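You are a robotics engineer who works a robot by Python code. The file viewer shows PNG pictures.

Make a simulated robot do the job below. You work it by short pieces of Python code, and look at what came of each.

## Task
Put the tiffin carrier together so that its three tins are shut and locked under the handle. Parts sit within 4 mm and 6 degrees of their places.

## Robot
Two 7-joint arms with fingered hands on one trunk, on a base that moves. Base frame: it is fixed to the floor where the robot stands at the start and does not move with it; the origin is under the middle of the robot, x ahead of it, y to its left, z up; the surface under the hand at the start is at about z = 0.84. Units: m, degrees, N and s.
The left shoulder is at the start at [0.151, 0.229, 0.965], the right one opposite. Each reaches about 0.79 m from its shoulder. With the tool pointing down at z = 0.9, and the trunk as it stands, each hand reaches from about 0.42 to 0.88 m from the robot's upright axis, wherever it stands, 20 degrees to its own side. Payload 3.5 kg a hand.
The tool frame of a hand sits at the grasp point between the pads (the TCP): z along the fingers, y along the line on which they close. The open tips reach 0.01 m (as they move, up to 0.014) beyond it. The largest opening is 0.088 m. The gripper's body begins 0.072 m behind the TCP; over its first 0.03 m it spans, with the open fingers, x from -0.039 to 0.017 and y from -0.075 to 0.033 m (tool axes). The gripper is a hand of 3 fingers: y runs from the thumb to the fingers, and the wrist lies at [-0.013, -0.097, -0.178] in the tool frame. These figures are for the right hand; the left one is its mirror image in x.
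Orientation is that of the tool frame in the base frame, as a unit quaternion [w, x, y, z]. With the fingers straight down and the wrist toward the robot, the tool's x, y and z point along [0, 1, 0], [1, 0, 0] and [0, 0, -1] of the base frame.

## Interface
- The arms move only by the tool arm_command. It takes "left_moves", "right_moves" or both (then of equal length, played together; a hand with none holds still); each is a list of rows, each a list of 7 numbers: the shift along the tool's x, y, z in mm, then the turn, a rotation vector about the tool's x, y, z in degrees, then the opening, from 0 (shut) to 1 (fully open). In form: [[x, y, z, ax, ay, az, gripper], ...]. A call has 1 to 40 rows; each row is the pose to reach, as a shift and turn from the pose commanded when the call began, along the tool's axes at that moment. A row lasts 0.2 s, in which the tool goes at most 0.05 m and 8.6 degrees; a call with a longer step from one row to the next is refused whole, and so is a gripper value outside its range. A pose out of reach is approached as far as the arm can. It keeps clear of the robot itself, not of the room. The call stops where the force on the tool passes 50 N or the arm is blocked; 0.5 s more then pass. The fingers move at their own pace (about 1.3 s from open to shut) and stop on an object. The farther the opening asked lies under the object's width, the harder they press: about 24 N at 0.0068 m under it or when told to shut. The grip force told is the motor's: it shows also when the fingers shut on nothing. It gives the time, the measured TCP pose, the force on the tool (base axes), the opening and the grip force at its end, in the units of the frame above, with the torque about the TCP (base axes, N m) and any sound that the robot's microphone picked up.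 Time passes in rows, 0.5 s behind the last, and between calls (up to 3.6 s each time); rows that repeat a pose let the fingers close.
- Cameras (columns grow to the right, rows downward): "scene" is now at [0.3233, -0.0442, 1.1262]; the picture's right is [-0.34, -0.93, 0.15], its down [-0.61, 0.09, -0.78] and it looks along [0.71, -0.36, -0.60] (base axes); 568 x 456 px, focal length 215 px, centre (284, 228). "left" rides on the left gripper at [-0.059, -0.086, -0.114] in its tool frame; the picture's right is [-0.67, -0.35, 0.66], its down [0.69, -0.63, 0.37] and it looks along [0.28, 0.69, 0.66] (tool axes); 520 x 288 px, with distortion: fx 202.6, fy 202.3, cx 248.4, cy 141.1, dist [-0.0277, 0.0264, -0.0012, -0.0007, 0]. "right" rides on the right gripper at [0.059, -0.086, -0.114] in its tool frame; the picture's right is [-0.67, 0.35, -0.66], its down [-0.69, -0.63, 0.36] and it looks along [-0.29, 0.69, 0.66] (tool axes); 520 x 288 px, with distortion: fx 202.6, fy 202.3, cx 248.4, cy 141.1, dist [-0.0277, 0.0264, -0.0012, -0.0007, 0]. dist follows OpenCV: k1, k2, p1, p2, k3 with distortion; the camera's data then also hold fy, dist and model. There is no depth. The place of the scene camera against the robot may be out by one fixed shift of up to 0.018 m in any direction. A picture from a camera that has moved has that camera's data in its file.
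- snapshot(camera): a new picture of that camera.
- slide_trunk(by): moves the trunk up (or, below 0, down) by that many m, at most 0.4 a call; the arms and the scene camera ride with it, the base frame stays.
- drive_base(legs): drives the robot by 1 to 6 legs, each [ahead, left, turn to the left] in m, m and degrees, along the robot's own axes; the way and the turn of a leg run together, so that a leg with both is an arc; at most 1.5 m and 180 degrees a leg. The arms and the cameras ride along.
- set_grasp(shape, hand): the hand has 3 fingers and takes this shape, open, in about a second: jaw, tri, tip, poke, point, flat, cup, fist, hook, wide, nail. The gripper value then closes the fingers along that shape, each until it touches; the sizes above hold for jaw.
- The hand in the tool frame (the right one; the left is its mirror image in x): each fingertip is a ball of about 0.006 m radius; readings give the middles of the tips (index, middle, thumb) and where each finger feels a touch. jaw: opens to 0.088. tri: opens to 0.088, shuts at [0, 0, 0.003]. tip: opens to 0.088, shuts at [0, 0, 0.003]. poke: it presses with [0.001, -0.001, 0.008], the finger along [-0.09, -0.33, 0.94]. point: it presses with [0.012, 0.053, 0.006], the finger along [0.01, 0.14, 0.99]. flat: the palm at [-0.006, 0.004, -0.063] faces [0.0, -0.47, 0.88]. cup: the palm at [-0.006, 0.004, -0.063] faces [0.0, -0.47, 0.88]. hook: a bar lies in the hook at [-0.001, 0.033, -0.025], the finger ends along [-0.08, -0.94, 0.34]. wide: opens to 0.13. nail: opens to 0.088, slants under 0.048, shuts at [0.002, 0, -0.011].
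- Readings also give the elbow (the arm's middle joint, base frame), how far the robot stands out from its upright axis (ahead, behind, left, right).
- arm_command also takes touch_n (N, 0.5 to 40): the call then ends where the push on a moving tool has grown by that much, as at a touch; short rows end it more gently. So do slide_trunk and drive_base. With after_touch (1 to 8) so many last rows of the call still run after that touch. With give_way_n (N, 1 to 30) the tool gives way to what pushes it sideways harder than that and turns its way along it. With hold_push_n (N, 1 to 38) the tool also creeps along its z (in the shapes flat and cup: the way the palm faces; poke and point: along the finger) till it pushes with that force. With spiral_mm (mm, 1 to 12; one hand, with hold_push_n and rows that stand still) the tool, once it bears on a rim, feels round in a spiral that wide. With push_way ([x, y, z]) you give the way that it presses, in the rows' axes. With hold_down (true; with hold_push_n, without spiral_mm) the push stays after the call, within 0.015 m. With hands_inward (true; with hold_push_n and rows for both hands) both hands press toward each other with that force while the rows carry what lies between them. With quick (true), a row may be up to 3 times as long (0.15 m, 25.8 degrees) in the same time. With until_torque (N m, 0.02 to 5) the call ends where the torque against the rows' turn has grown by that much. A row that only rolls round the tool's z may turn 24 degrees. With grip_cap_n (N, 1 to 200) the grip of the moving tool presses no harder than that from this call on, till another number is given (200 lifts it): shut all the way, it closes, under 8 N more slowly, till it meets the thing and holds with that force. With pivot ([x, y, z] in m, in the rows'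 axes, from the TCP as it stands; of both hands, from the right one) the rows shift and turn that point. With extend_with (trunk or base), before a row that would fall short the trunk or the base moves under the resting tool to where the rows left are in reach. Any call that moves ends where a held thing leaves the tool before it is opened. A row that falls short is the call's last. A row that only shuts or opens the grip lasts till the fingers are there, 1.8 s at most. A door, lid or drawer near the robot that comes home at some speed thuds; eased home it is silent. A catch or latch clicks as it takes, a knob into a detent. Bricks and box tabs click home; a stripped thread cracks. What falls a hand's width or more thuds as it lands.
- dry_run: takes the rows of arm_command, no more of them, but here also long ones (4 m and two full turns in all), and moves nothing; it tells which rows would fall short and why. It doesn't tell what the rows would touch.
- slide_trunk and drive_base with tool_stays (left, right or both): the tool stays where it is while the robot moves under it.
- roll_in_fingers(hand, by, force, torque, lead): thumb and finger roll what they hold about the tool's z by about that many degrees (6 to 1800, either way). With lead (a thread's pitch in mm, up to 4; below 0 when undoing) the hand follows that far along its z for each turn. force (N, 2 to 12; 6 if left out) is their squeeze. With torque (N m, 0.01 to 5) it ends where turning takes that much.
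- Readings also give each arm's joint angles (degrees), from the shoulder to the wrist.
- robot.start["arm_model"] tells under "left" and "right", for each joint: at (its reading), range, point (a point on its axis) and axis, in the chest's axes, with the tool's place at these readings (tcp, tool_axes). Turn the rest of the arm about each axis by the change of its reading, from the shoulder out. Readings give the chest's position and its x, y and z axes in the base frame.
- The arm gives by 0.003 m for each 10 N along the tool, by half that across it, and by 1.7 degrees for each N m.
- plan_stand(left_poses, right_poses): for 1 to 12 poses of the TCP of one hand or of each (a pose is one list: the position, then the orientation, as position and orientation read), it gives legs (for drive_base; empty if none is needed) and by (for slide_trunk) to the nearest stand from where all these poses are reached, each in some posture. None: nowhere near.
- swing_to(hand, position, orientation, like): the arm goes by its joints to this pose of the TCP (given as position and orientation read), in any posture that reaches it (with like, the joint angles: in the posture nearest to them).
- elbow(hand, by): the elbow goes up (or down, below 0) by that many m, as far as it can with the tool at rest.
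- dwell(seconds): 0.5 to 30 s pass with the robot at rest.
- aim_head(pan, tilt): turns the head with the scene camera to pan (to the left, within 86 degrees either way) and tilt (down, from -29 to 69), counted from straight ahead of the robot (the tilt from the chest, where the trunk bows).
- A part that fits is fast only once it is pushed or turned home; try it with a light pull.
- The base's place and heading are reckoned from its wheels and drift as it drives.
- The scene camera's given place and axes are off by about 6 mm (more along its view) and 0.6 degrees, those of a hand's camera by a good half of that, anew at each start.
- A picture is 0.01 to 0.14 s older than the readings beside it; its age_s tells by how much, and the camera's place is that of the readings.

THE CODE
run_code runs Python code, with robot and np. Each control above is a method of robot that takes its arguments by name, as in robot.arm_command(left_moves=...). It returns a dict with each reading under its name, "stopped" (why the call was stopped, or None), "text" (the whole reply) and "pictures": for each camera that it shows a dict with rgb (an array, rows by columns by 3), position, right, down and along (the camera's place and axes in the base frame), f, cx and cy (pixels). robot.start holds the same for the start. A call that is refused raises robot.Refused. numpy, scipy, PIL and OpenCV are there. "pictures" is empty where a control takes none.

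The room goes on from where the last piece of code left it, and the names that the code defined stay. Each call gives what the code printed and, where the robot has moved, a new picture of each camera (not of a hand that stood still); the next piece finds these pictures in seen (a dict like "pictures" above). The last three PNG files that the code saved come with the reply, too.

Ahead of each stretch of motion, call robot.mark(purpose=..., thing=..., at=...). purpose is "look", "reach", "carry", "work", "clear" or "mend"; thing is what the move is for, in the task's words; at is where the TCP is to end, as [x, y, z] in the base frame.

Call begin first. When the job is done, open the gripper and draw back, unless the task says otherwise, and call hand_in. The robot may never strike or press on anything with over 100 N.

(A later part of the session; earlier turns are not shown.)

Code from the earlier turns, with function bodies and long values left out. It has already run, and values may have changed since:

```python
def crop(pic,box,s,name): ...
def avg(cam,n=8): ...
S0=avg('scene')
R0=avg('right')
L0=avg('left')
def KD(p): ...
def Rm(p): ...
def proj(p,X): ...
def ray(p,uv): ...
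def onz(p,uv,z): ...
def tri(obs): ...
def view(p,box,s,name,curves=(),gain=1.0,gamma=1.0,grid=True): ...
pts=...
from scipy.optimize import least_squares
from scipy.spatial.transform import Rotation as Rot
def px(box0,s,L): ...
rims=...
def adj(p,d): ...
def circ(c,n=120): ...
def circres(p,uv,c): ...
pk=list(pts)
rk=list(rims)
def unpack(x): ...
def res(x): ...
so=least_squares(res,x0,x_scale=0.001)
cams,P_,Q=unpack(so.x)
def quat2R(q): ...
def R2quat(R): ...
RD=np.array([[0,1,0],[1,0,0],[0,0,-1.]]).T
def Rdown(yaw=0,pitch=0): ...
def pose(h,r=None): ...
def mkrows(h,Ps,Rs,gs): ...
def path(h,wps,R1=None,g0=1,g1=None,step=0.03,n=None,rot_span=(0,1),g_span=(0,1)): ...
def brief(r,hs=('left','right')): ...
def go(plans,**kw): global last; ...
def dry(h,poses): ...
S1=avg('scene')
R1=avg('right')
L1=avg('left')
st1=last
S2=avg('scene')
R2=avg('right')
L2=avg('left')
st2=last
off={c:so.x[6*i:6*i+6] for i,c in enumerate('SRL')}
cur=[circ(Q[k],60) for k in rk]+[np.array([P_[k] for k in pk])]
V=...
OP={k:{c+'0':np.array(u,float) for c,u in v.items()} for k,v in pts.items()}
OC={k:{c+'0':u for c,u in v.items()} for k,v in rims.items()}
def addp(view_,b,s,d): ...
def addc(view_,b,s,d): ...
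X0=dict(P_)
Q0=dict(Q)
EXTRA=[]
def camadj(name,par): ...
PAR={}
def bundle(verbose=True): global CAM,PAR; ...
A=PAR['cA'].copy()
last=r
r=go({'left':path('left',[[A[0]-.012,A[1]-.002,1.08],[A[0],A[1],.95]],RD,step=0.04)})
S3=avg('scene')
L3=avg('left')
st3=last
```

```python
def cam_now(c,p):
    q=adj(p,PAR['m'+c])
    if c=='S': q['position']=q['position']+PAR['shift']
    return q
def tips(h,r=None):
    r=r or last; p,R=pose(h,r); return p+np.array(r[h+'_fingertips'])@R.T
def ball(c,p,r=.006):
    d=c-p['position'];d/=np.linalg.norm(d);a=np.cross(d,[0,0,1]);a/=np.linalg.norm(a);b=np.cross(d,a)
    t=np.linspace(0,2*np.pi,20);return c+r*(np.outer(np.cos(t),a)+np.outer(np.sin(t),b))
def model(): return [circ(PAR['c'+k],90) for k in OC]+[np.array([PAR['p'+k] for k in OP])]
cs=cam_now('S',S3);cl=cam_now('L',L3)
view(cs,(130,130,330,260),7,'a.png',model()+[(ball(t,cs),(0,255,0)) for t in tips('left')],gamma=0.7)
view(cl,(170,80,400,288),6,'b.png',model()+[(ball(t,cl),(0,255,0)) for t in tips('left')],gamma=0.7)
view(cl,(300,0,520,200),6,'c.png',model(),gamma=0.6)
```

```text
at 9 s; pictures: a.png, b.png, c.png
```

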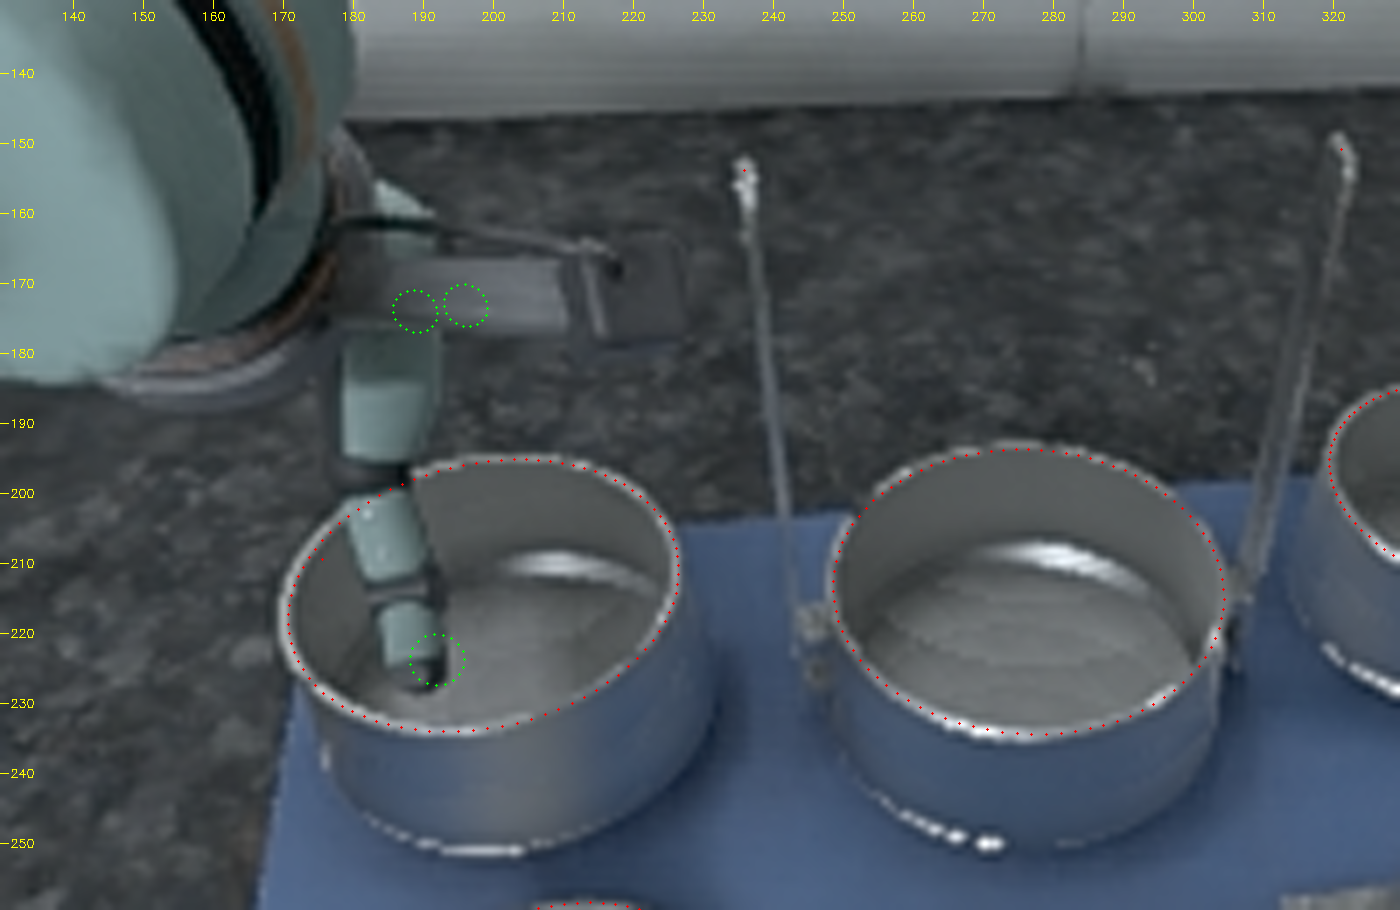

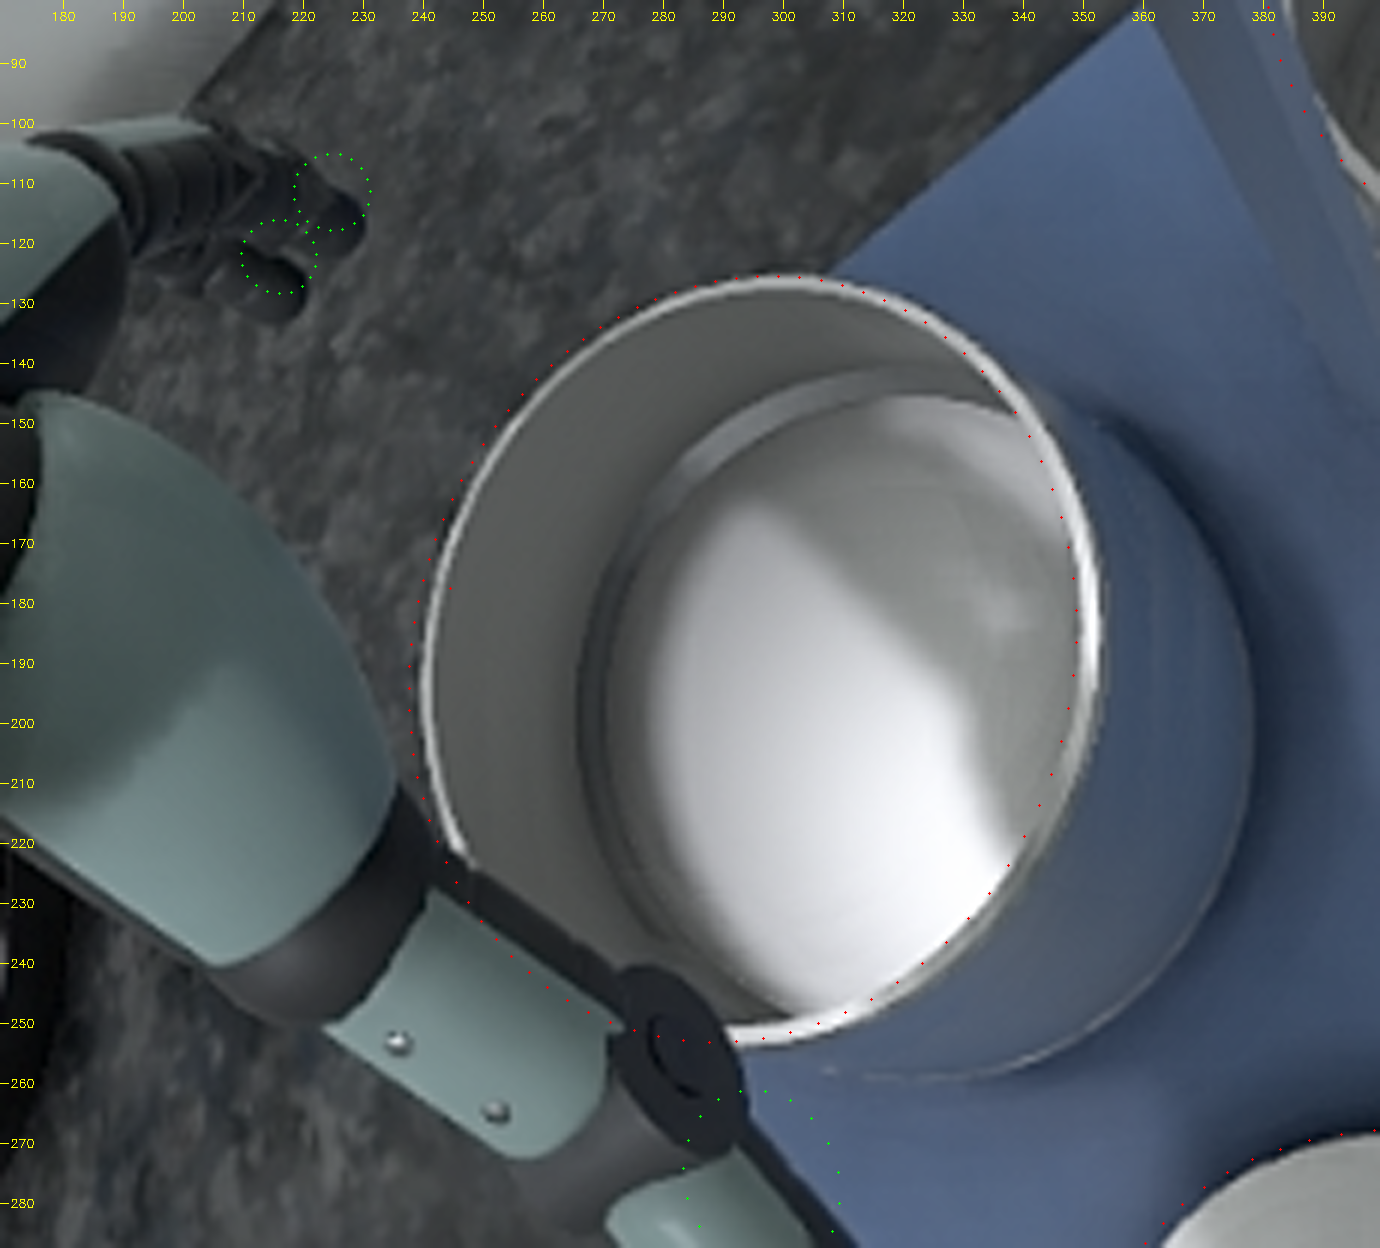

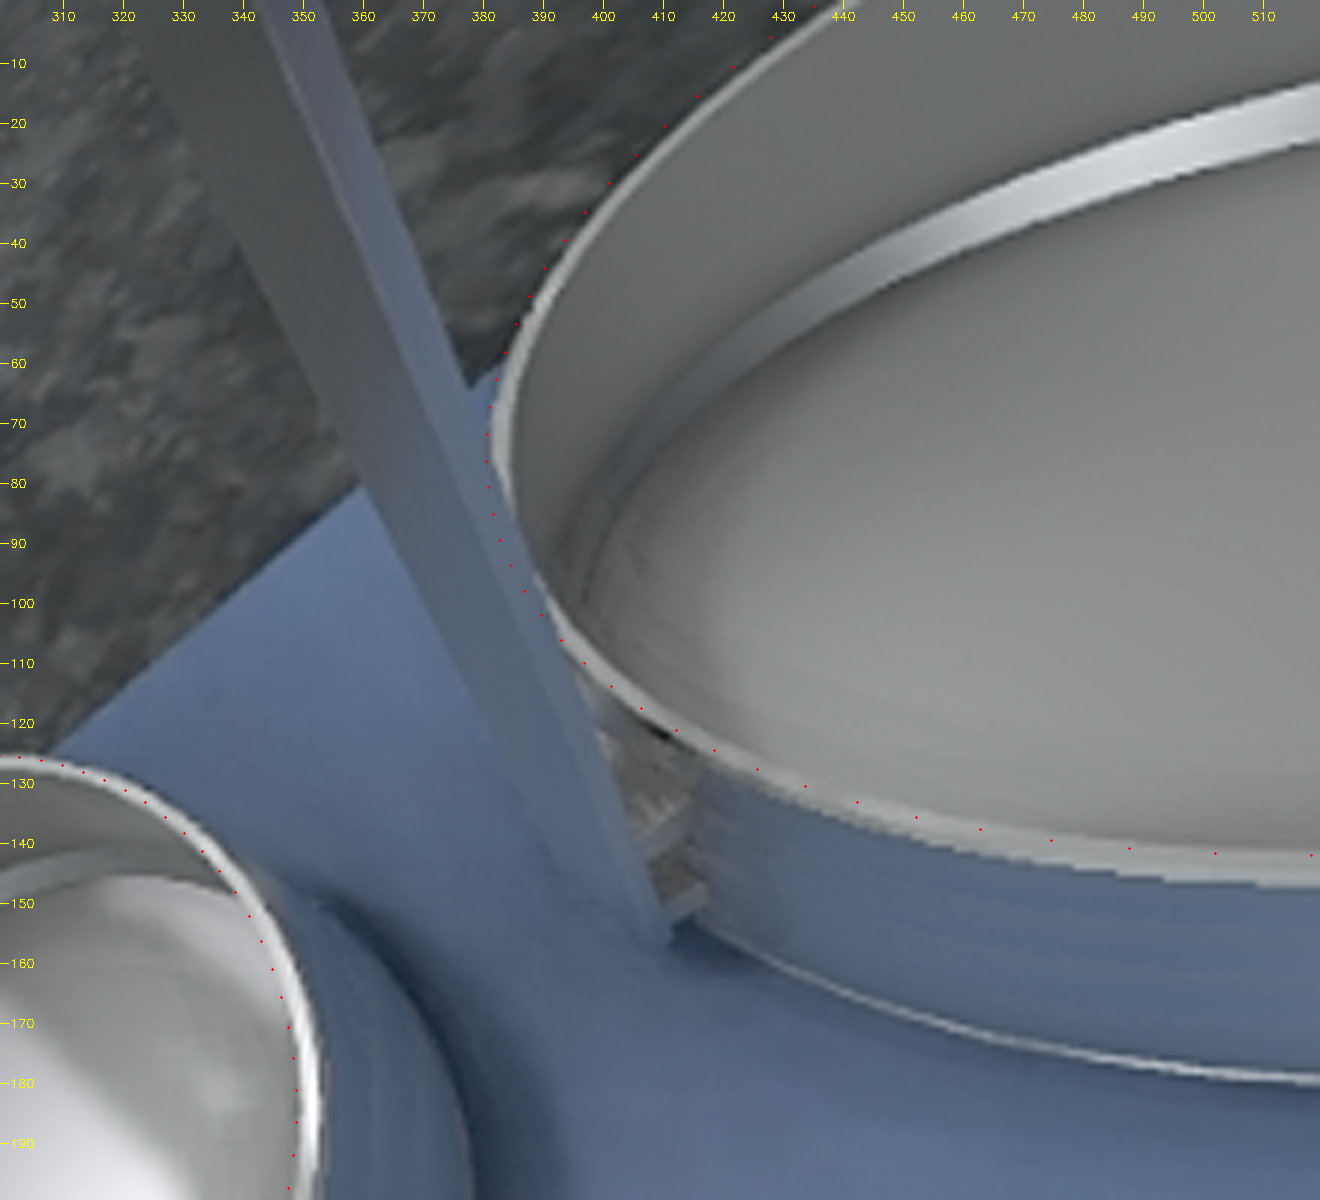

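```python
V['L3']=('L',L3,1)
addc('L3',(170,80),6,dict(A=[(426,690),(445,560),(510,430),(620,330),(780,282),(900,310),(1010,395),(1070,510),(1092,630),(1070,780),(1000,895),(880,995),(760,1036),(455,845)],lid=[(1170,1235),(1260,1165),(1370,1133)]))
addc('L3',(300,0),6,dict(B=[(825,10),(700,105),(600,215),(525,335),(502,430),(570,625),(680,725),(800,785),(1000,840),(1200,866),(1310,870)]))
bundle()
cl=cam_now('L',L2);cr=cam_now('R',R2);c1=cam_now('S',S1)
view(cl,(190,95,330,280),6,'a.png',[(ball(t,cl),(0,255,0)) for t in tips('left',st2)],gamma=0.6)
view(cr,(180,95,320,280),6,'b.png',[(ball(t,cr),(0,255,0)) for t in tips('right',st2)],gamma=0.6)
view(c1,(20,70,450,180),4,'c.png',[(ball(t,c1),(0,255,0)) for t in np.r_[tips('right',st1),tips('left',st1)]],gamma=0.6)
```

```text
cost 73.49049504226218 394 worst [('clid', 'L2', 1.06), ('blkR', 'R0', 0.72), ('matNR', 'R0', 0.69), ('matNL', 'S2', 0.65), ('cB', 'L3', 0.63), ('matNR', 'S2', 0.61)]
mS [ 0.0002  0.0003 -0.0053 -0.0084  0.01    0.002 ] +- [0.0035 0.0034 0.004  0.0031 0.0035 0.0029]
mR [ 0.0014  0.0007 -0.0031 -0.0025 -0.0017 -0.0021] +- [0.0017 0.0017 0.0028 0.0031 0.0029 0.0028]
mL [-0.0003  0.0001  0.0057 -0.004  -0.0014  0.0037] +- [0.0016 0.0017 0.0028 0.0024 0.0022 0.0027]
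shift [-0.0065  0.0075 -0.0065] +- [0.0041 0.0038 0.0041]
drift [ 0.0041 -0.0027 -0.0005] +- [0.001  0.0009 0.0022]
pknob [ 0.6392 -0.0254  0.8754] +- [0.0024 0.0019 0.0028]
pslotL [ 0.6384 -0.2422  0.8555] +- [0.0025 0.0018 0.003 ]
pslotR [ 0.6302 -0.3821  0.8555] +- [0.0025 0.002  0.0029]
ptipL [ 0.7529 -0.1064  1.0472] +- [0.0026 0.0018 0.0026]
ptipR [ 0.7422 -0.246   1.0474] +- [0.0024 0.0017 0.0026]
pmatNL [0.5863 0.0626 0.85  ] +- [0.0027 0.0021 0.0031]
pmatNR [ 0.5595 -0.3947  0.8502] +- [0.0026 0.0024 0.0031]
pblkL [ 0.584  -0.1262  0.8622] +- [0.0024 0.0018 0.0028]
pblkR [ 0.579  -0.2154  0.8622] +- [0.0024 0.0019 0.0028]
pmatFR [ 0.8269 -0.4108  0.85  ] +- [0.003  0.0023 0.0031]
pmatFL [0.8525 0.0483 0.85  ] +- [0.0031 0.0022 0.0031]
cA [ 0.7722 -0.0197  0.9079  0.054 ] +- [0.0024 0.0018 0.0026 0.0003]
cB [ 0.7457 -0.176   0.908   0.0591] +- [0.0024 0.0017 0.0026 0.0002]
cC [ 0.7635 -0.3315  0.9079  0.0493] +- [0.0025 0.0018 0.0027 0.0003]
clid [ 0.6396 -0.0255  0.8582  0.0514] +- [0.0024 0.0018 0.0026 0.0002]
at 9 s; pictures: a.png, b.png, c.png
```

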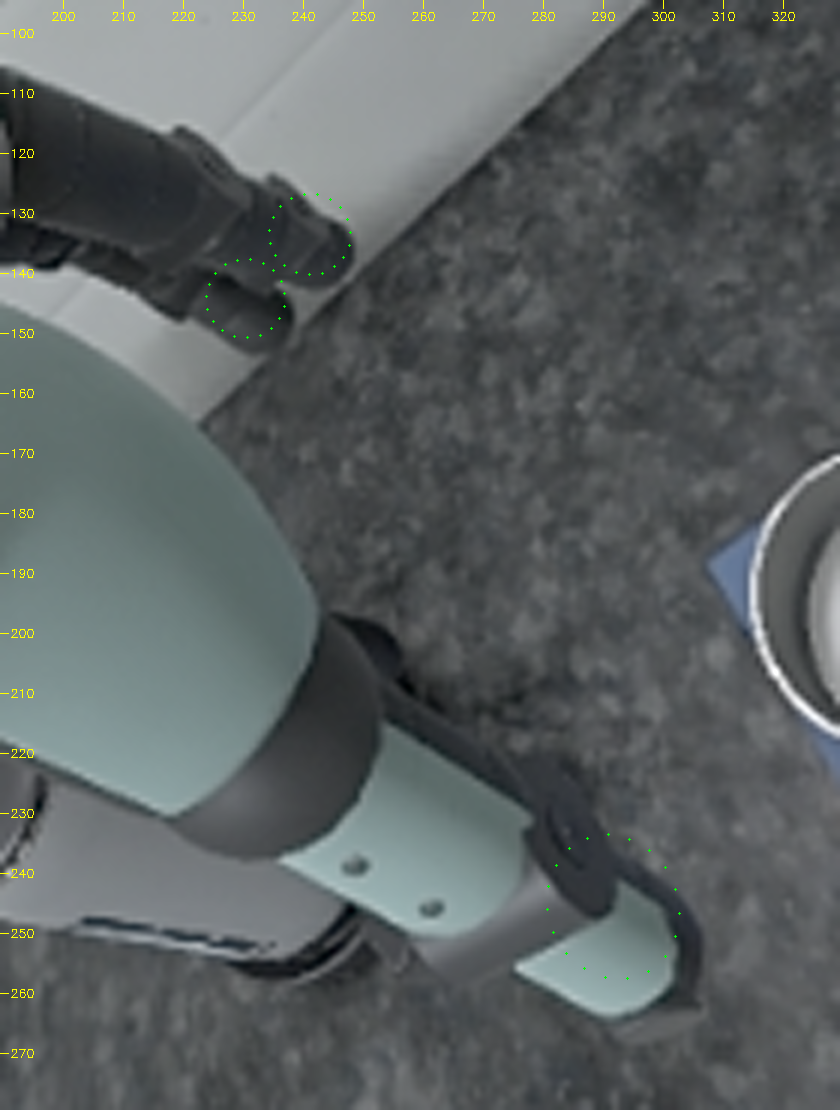

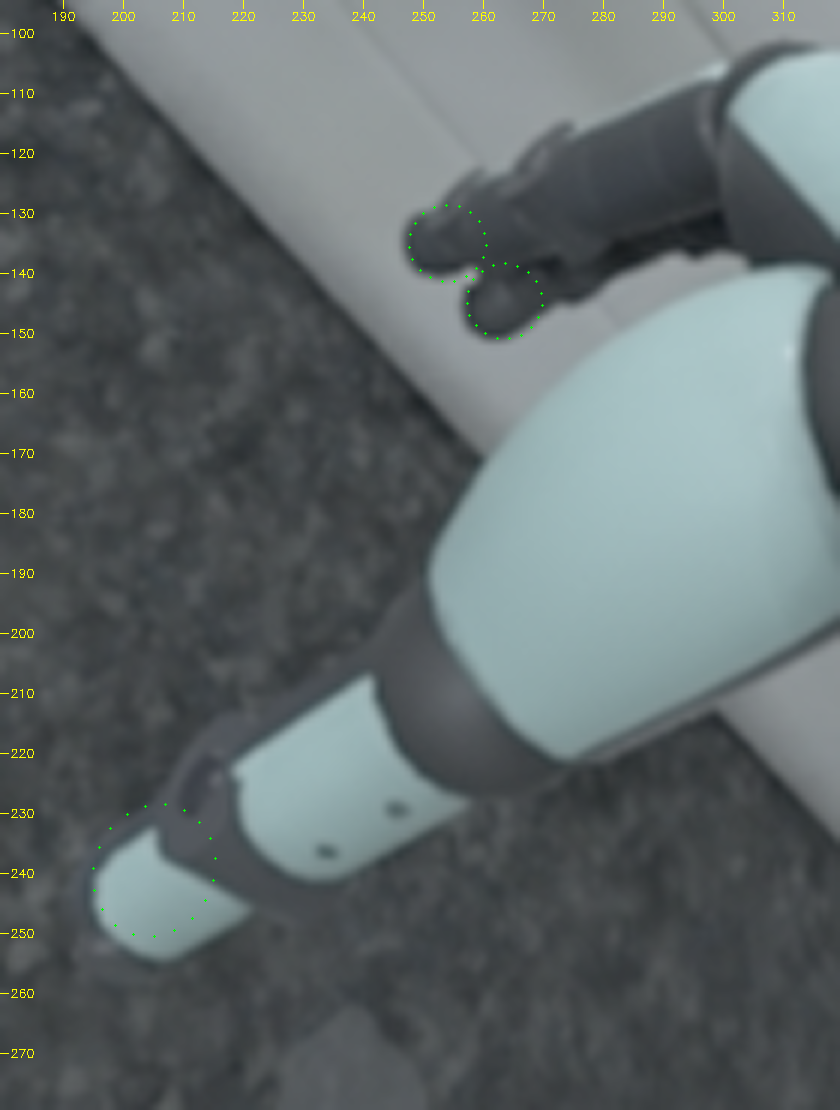

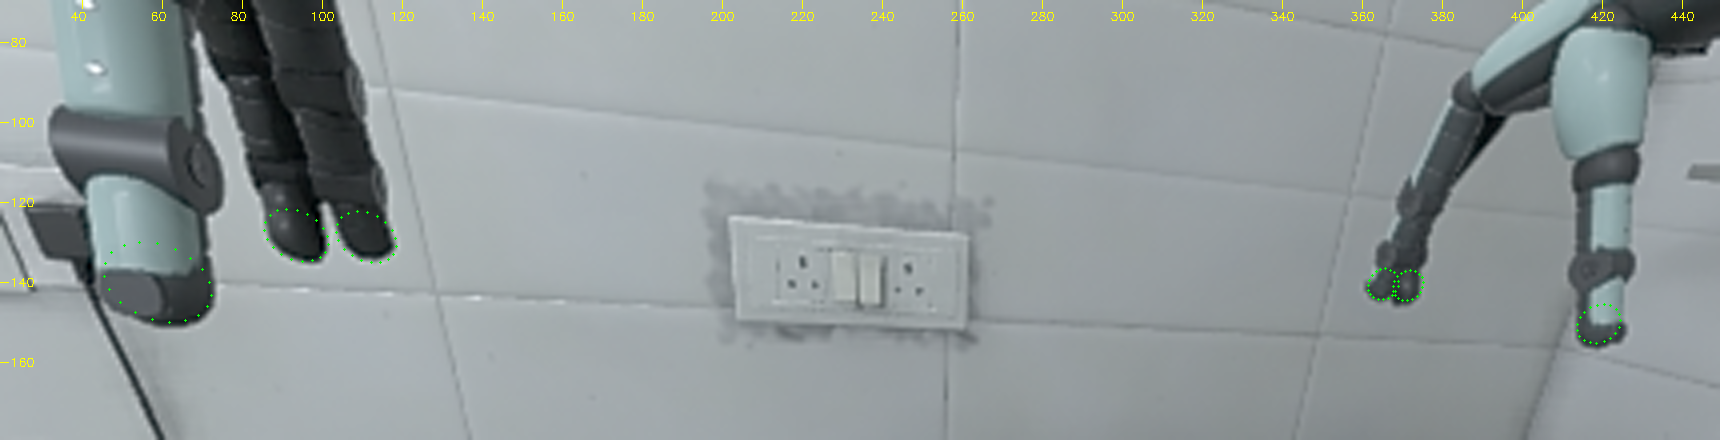

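```python
FT=[('S1','left',st1,0,px((20,70),4,[(367,235)])[0],1.),('S1','left',st1,1,px((20,70),4,[(297,236)])[0],1.),
('S1','right',st1,0,px((20,70),4,[(1383,285)])[0],.7),('S1','right',st1,1,px((20,70),4,[(1408,287)])[0],.7),
('L2','left',st2,0,np.array([242.2,136.5]),1.),('L2','left',st2,1,np.array([231.8,147.2]),1.),
('R2','right',st2,0,np.array([253,134.8]),1.),('R2','right',st2,1,np.array([262.8,144.8]),1.)]
def ft_res(par,cs):
    r=[]
    for v,h,st,i,u,sg in FT:
        c,p,_=V[v]; q=adj(p,par['m'+c])
        if c=='S': q['position']=q['position']+par['shift']
        r+=list((proj(q,tips(h,st)[i])[0]-u)/sg)
    pl,Rl=pose('left',st2);pr_,Rr=pose('right',st2)
    cl=adj(L2,par['mL']);cr=adj(R2,par['mR'])
    for ul,ur in [((248.8,238.8),(245.5,229.3)),((261.5,245.8),(233.8,236.3))]:
        d=ray(cr,ur)[0]@Rr; o=(cr['position']-pr_)@Rr
        X=o+d*(0.009-o[0])/d[0]; X[0]*=-1
        r+=list((proj(cl,pl+Rl@X)[0]-ul)/1.5)
    return np.array(r)
EXTRA[:]=[ft_res]
print(ft_res(PAR,None))
bundle(); print(ft_res(PAR,None))
```

```text
[ 0.0058  0.6759  0.0465 -0.0806  0.0707 -0.1711  0.0525 -0.4435 -1.0014 -2.9098 -1.3164 -2.9383  1.1145  0.2717  0.7978 -0.0656 -0.9614 -0.5177
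 -0.6275 -0.1424]
cost 77.55742048244818 414 worst [('clid', 'L2', 1.1), ('blkR', 'R0', 0.76), ('matNR', 'R0', 0.7), ('cB', 'L3', 0.64), ('matNL', 'S2', 0.64), ('matNR', 'S2', 0.62)]
mS [ 0.0003  0.0006 -0.0076 -0.0072  0.0113  0.0028] +- [0.0035 0.003  0.0031 0.0029 0.0033 0.0022]
mR [ 0.002   0.     -0.0026 -0.0031 -0.0012 -0.001 ] +- [0.0006 0.0007 0.0014 0.0028 0.0024 0.002 ]
mL [-0.0012 -0.0012  0.0057 -0.0028 -0.0015  0.0049] +- [0.0006 0.0006 0.0013 0.0022 0.0021 0.0022]
shift [-0.0039  0.0072 -0.0077] +- [0.0029 0.0036 0.0031]
drift [ 0.0043 -0.0026 -0.0001] +- [0.0009 0.0008 0.0022]
pknob [ 0.6407 -0.0256  0.8762] +- [0.0013 0.0009 0.0017]
pslotL [ 0.6395 -0.2423  0.8566] +- [0.0014 0.001  0.0018]
pslotR [ 0.6312 -0.3821  0.8566] +- [0.0013 0.0011 0.0018]
ptipL [ 0.7541 -0.1068  1.0482] +- [0.0015 0.0008 0.0015]
ptipR [ 0.7432 -0.2463  1.0484] +- [0.0012 0.0007 0.0014]
pmatNL [0.5878 0.0624 0.8509] +- [0.0016 0.0013 0.002 ]
pmatNR [ 0.5605 -0.3947  0.851 ] +- [0.0016 0.0017 0.002 ]
pblkL [ 0.5852 -0.1264  0.8631] +- [0.0011 0.0009 0.0017]
pblkR [ 0.5802 -0.2156  0.8631] +- [0.0012 0.001  0.0017]
pmatFR [ 0.8277 -0.4109  0.8508] +- [0.002  0.0015 0.0021]
pmatFL [0.8541 0.0479 0.8509] +- [0.0021 0.0014 0.0021]
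cA [ 0.7736 -0.02    0.9088  0.054 ] +- [0.0012 0.0007 0.0014 0.0002]
cB [ 0.7468 -0.1763  0.909   0.0591] +- [0.0012 0.0006 0.0014 0.0002]
cC [ 0.7643 -0.3317  0.9091  0.0492] +- [0.0013 0.0008 0.0015 0.0002]
clid [ 0.641  -0.0257  0.859   0.0514] +- [0.0011 0.0009 0.0015 0.0002]
[-0.1309  0.8166 -0.148   0.0604  0.1894  0.034   0.1605 -0.2395  0.0393 -1.1881 -0.2907 -1.2534  0.3943  0.8779  0.1289  0.5433 -0.3144  0.3171
 -0.046   0.6212]
at 9 s; pictures: none, as the robot has not moved
```

```python
def intool(h,st,cam,uv,x=0.):
    p,R=pose(h,st); d=ray(cam,uv)@R; o=(cam['position']-p)@R
    return o+d*((x-o[0])/d[:,0])[:,None]
cl=cam_now('L',L3)
print(intool('left',st3,cl,[(236,209),(246,222),(260,232),(272,240),(285,243),(293,262),(302,275),(312,287)],-0.003))
print(intool('left',st3,cl,[(192,120),(200,118),(207,118),(213,119),(220,121),(226,122)],-0.002))
print(intool('left',st3,cl,[(175,103),(200,99),(208,101),(218,104),(228,111)],-0.008))
view(cl,(60,70,330,288),5,'a.png',gamma=0.5)
```

```text
[[-0.003  -0.0332 -0.0394]
 [-0.003  -0.0397 -0.0355]
 [-0.003  -0.0443 -0.0278]
 [-0.003  -0.0481 -0.0206]
 [-0.003  -0.0494 -0.0099]
 [-0.003  -0.0589 -0.011 ]
 [-0.003  -0.065  -0.0086]
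 [-0.003  -0.0704 -0.0049]]
[[-0.002   0.0361 -0.0508]
 [-0.002   0.0455 -0.042 ]
 [-0.002   0.0519 -0.0337]
 [-0.002   0.0562 -0.0264]
 [-0.002   0.06   -0.0174]
 [-0.002   0.0652 -0.0083]]
[[-0.008   0.0342 -0.0676]
 [-0.008   0.0654 -0.0419]
 [-0.008   0.0718 -0.032 ]
 [-0.008   0.0799 -0.0181]
 [-0.008   0.078  -0.0061]]
at 9 s; pictures: a.png
```

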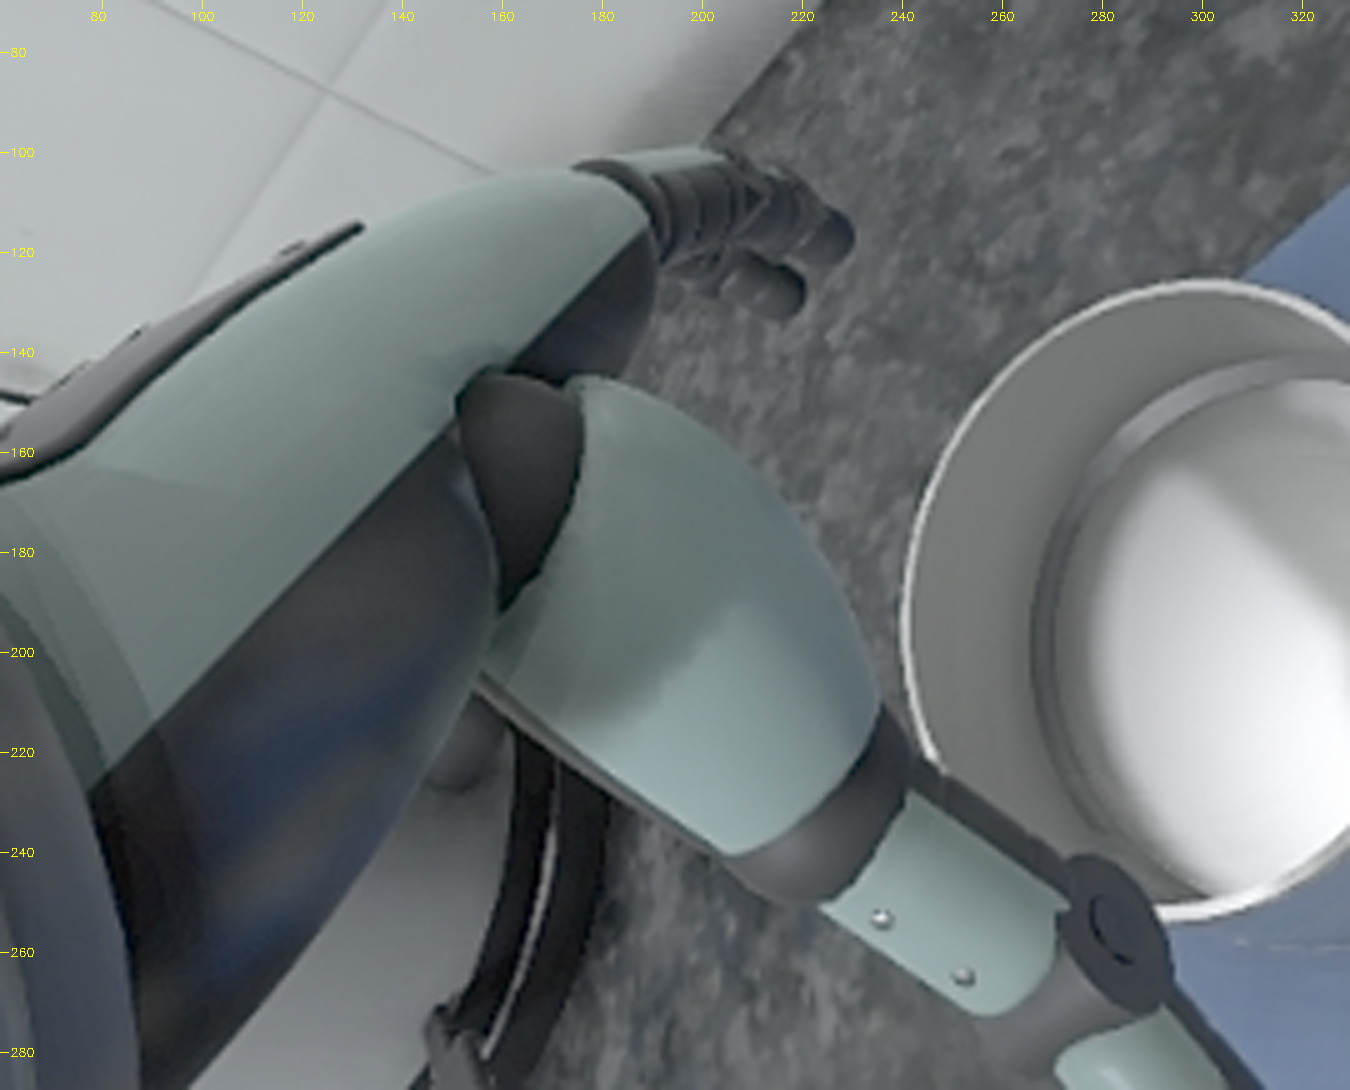

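```python
A=PAR['cA'].copy()
tgt=[A[0]-0.0005,A[1]-0.0015,0.895]
robot.mark(purpose='reach',thing='middle tin',at=tgt)
Ps,Rs,gs=path('left',[[tgt[0],tgt[1],0.925],tgt],RD,step=0.016)
Ps+=[Ps[-1]]*2;Rs+=[RD]*2;gs+=[0.75,0.75]
r=go({'left':(Ps,Rs,gs)},grip_cap_n=16)
S4=avg('scene');L4=avg('left');st4=last
cl=cam_now('L',L4)
view(cl,(120,40,400,288),5,'a.png',model()+[(ball(t,cl),(0,255,0)) for t in tips('left')],gamma=0.6)
```

```text
t 11.8 stopped: None
   left_position: [0.7746, -0.0207, 0.8971]
   left_orientation: [0.002, 0.706, 0.708, 0.001]
   left_contact_force: [2.4, 0.1, 7.3]
   left_mean force: [1.2, 0.1, 3.96]
   left_ft_torque: [-0.04, -0.19, -0.01]
   left_finger_gap: 0.1062
   left_grasp_force: 8.1
   left_shape: wide
   left_fingertips: [[-0.0049, 0.0599, -0.0036], [0.0098, 0.059, 0.0005], [-0.0003, -0.0635, -0.0046]]
   left_touch: [[-0.0059, 0.0538, -0.0115], [0.0088, 0.0552, 0.0001], [0.0001, -0.0555, -0.0111]]
   left_joint angles: [116.5, 50.7, -96.3, 112.9, 86.2, -82.5, 120.2]
   left_elbow: [0.6046, 0.2556, 1.169]
   left joints allow a turn about the tool's z of: [150.0, -80.0]
   trunk travel left (down, up): [-0.149, 0.306]
   robot x, y, heading: [0.231, -0.076, -0.0]
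   chest position: [0.2774, -0.0775, 1.065]
   head pan, tilt: [-13.9, 36.1]
at 12 s; pictures: scene, left, a.png
```

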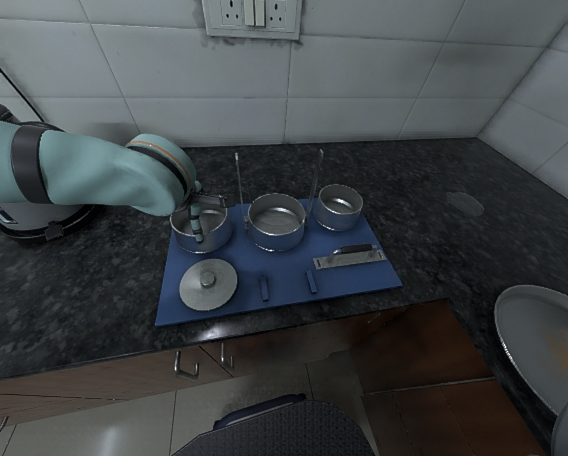

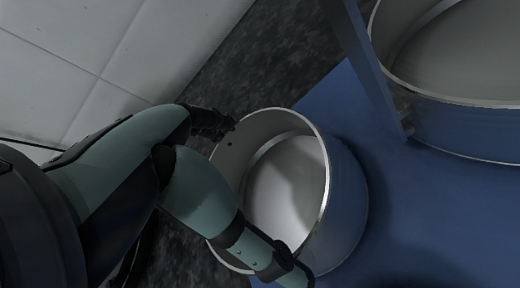

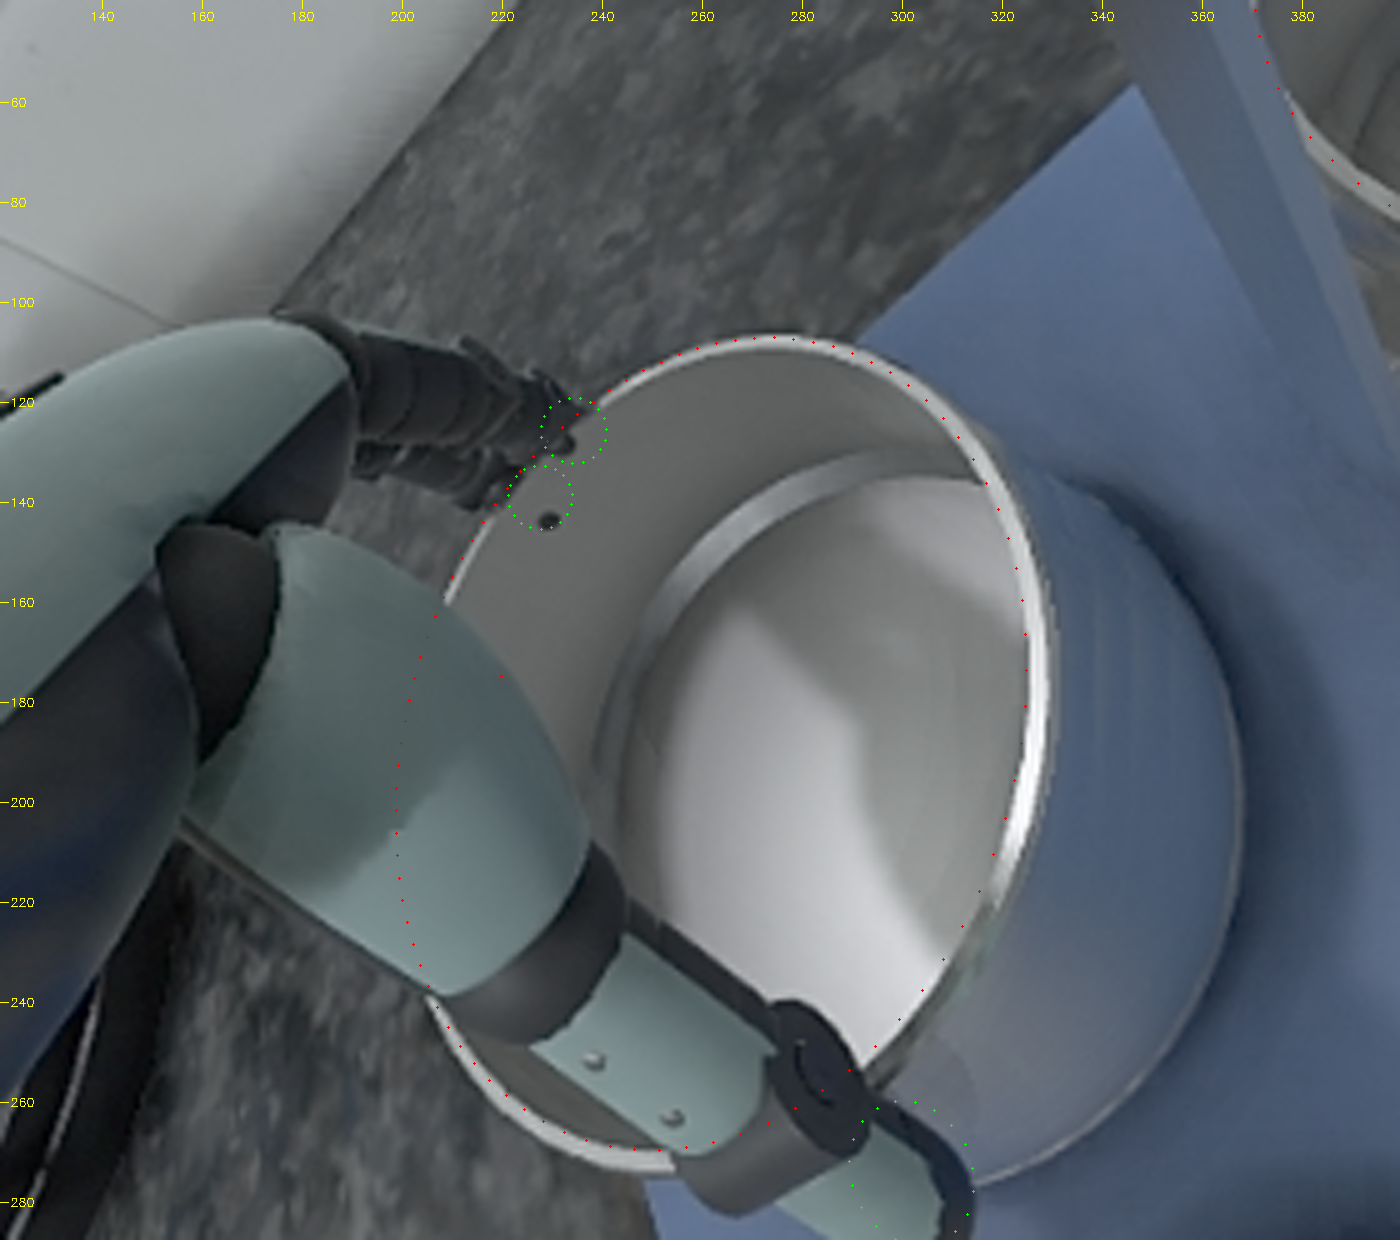

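```python
robot.mark(purpose='carry',thing='middle tin',at=[0.747,-0.177,0.948])
r=go({'left':path('left',[[tgt[0],tgt[1],0.915]],RD,g0=0.75,n=4)})
S5=avg('scene');L5=avg('left');st5=last
cl=cam_now('L',L5); c=PAR['cA'].copy(); c[:3]+=pose('left',st5)[0]-pose('left',st4)[0]
view(cl,(120,40,400,288),5,'a.png',[circ(c)]+[(ball(t,cl),(0,255,0)) for t in tips('left')],gamma=0.6)
view(cam_now('S',S5),(130,130,330,260),7,'b.png',[circ(c)],gamma=0.6)
```

```text
t 13.8 stopped: None
   left_position: [0.773, -0.0185, 0.9178]
   left_orientation: [0.0, 0.706, 0.708, -0.001]
   left_contact_force: [0.9, 0.8, -0.8]
   left_ft_torque: [0.03, -0.01, -0.01]
   left_finger_gap: 0.1023
   left_grasp_force: 16.5
   left_shape: wide
   left_fingertips: [[-0.0049, 0.0599, -0.0036], [0.0088, 0.0588, -0.0001], [-0.0004, -0.0596, -0.0039]]
   left_touch: [[-0.0073, 0.0548, -0.0086], [0.0093, 0.054, 0.0006], [0.0, -0.054, -0.0122]]
   left_joint angles: [118.7, 52.0, -95.3, 113.1, 89.9, -83.3, 118.5]
   left_elbow: [0.6023, 0.2591, 1.1795]
   left joints allow a turn about the tool's z of: [140.0, -80.0]
   trunk travel left (down, up): [-0.149, 0.306]
   robot x, y, heading: [0.2309, -0.076, -0.0]
   chest position: [0.2784, -0.0785, 1.0649]
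   head pan, tilt: [-13.9, 36.1]
at 14 s; pictures: scene, left, a.png, b.png
```

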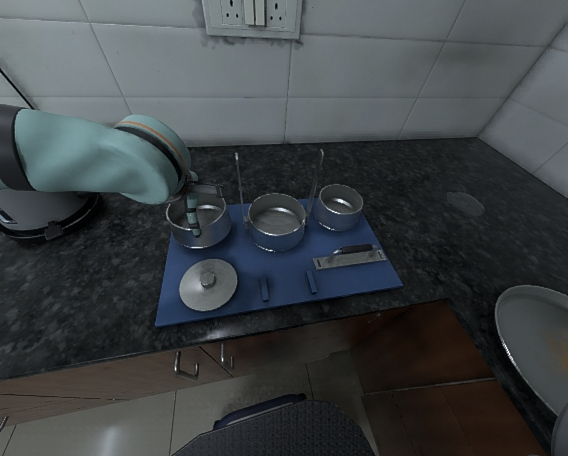

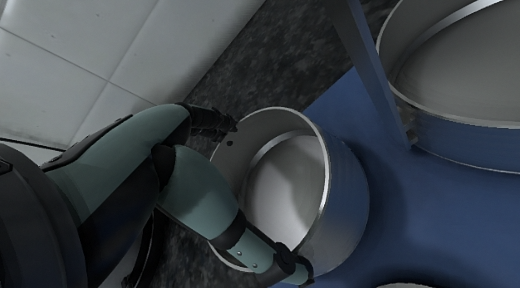

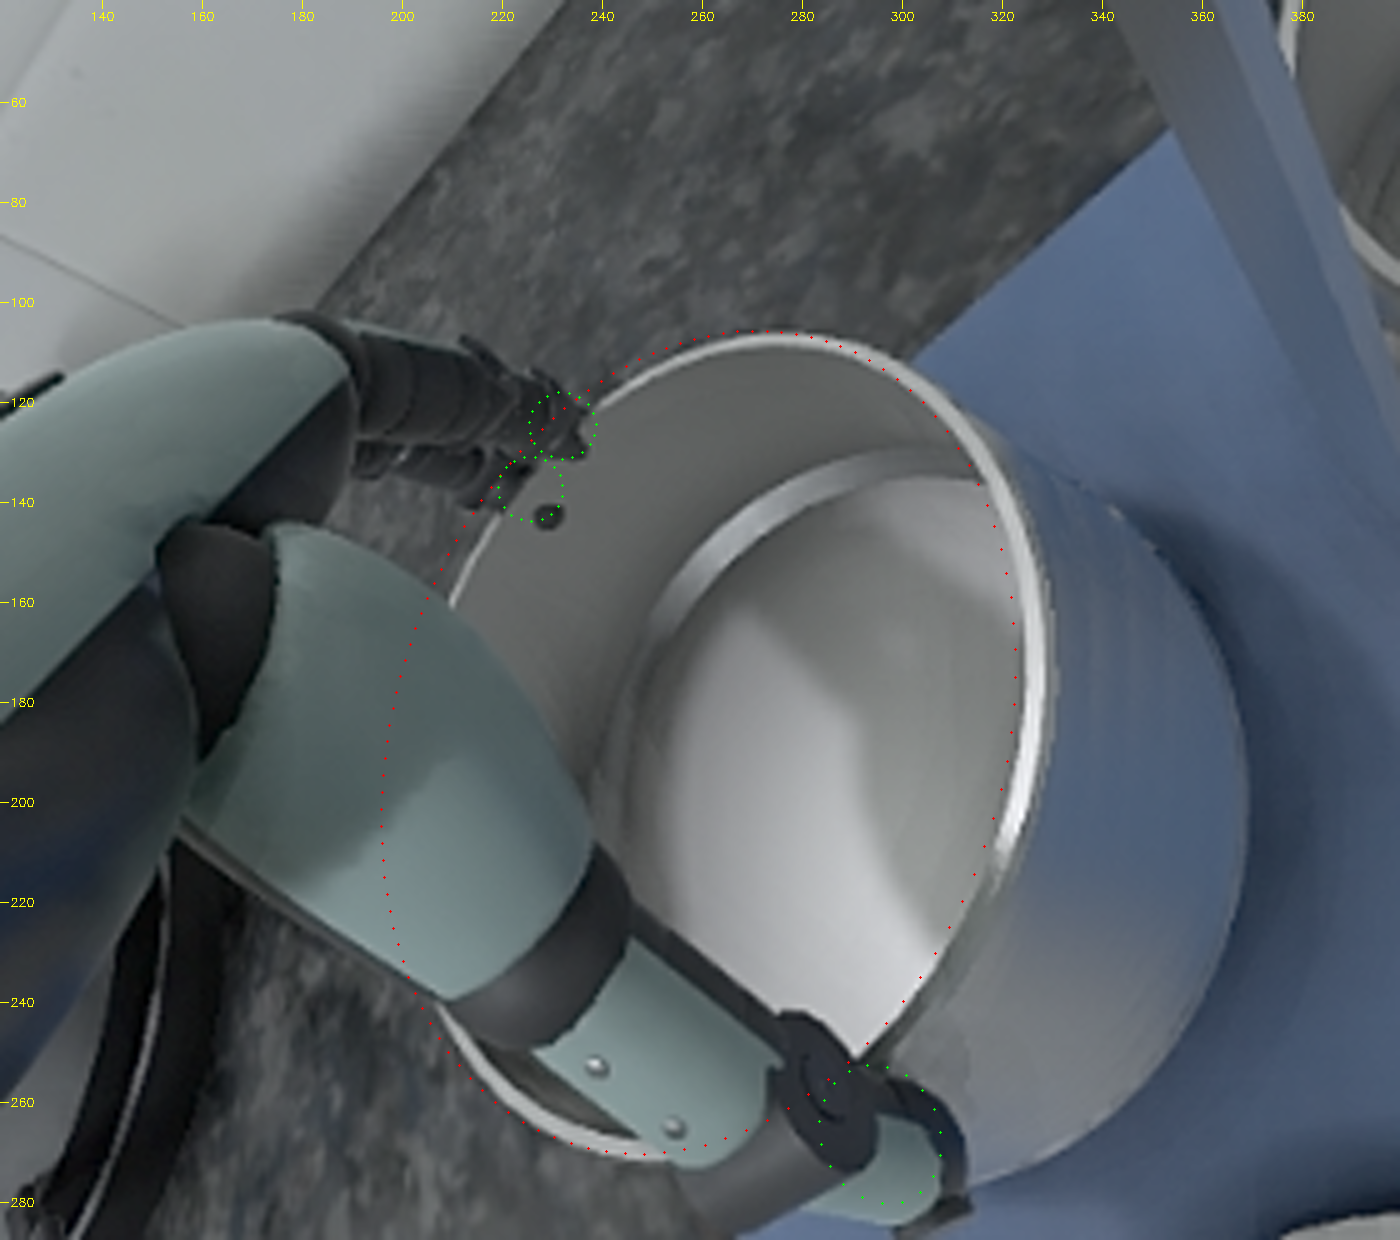

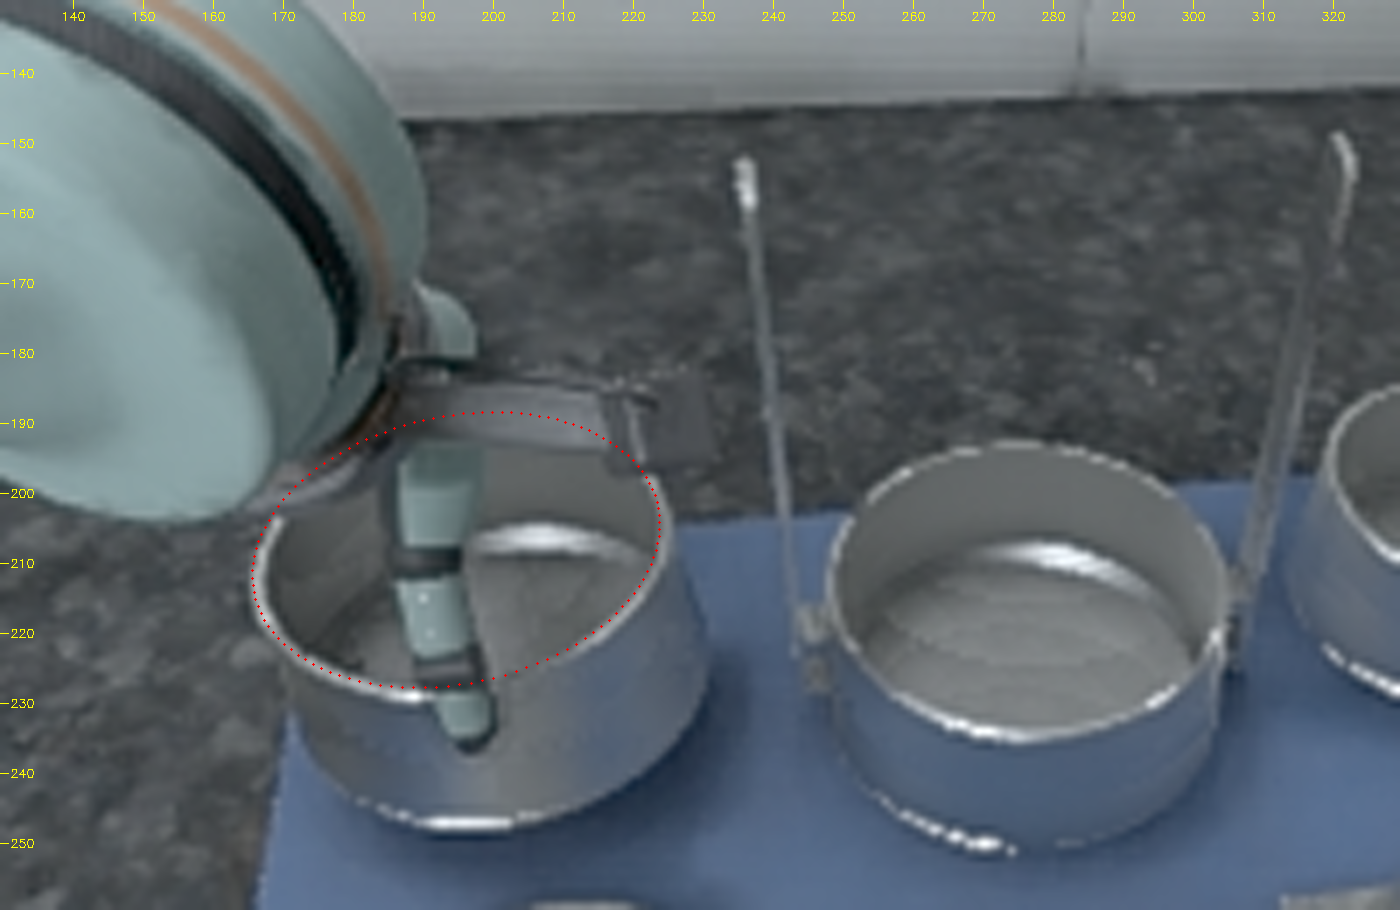

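```python
def circ3(c,n,r,m=120):
    n=np.array(n,float);n/=np.linalg.norm(n);a=np.cross([0,1,0],n);a/=np.linalg.norm(a);b=np.cross(n,a)
    t=np.linspace(0,2*np.pi,m,endpoint=False);return np.array(c)+r*(np.outer(np.cos(t),a)+np.outer(np.sin(t),b))
def polyres(p,uv,X):
    U=proj(p,X); d=np.linalg.norm(uv[:,None]-U[None],axis=2); i=d.argmin(1)
    t=U[(i+1)%len(U)]-U[i-1]; t/=np.linalg.norm(t,axis=1)[:,None]; e=uv-U[i]
    return e[:,0]*t[:,1]-e[:,1]*t[:,0]
def fit3(obs,c0,r,tiltsd=0.05):
    f=lambda x:np.r_[np.concatenate([polyres(p,u,circ3(x[:3],[x[3],x[4],1],r,720))/.5 for p,u in obs]),x[3:5]/tiltsd]
    s=least_squares(f,np.r_[c0[:3],0,0],x_scale=.001,diff_step=1e-5)
    print('centre',s.x[:3],'tilt deg',np.degrees(s.x[3:]),'rms px',np.sqrt(np.mean(s.fun**2))*.5); return s.x
uL=px((120,40),5,[(452,600),(490,525),(620,398),(700,355),(780,340),(880,368),(960,440),(1015,550),(1034,680),(1018,820),(442,1012),(490,1082),(560,1135),(630,1155)])
uS=px((130,130),7,[(280,522),(259,575),(275,640),(335,680),(410,695),(600,640),(650,590),(668,525)])
x=fit3([(cam_now('L',L5),uL)],c,0.054); p,R=pose('left',st5); print((x[:3]-p)@R)
x=fit3([(cam_now('S',S5),uS)],c,0.054); print((x[:3]-p)@R)
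x=fit3([(cam_now('L',L5),uL),(cam_now('S',S5),uS)],c,0.054); inA=(x[:3]-p)@R; print(inA)
```

```text
centre [ 0.7711 -0.0183  0.9263] tilt deg [0.7172 0.1781] rms px 0.36233717310118385
[ 0.0002 -0.0019 -0.0085]
centre [ 0.7662 -0.0202  0.9317] tilt deg [1.1686 0.4025] rms px 0.1084059744819371
[-0.0017 -0.0068 -0.0138]
centre [ 0.7711 -0.0183  0.9263] tilt deg [0.7613 0.0703] rms px 0.3558841745599318
[ 0.0002 -0.0019 -0.0085]
at 14 s; pictures: none, as the robot has not moved
```

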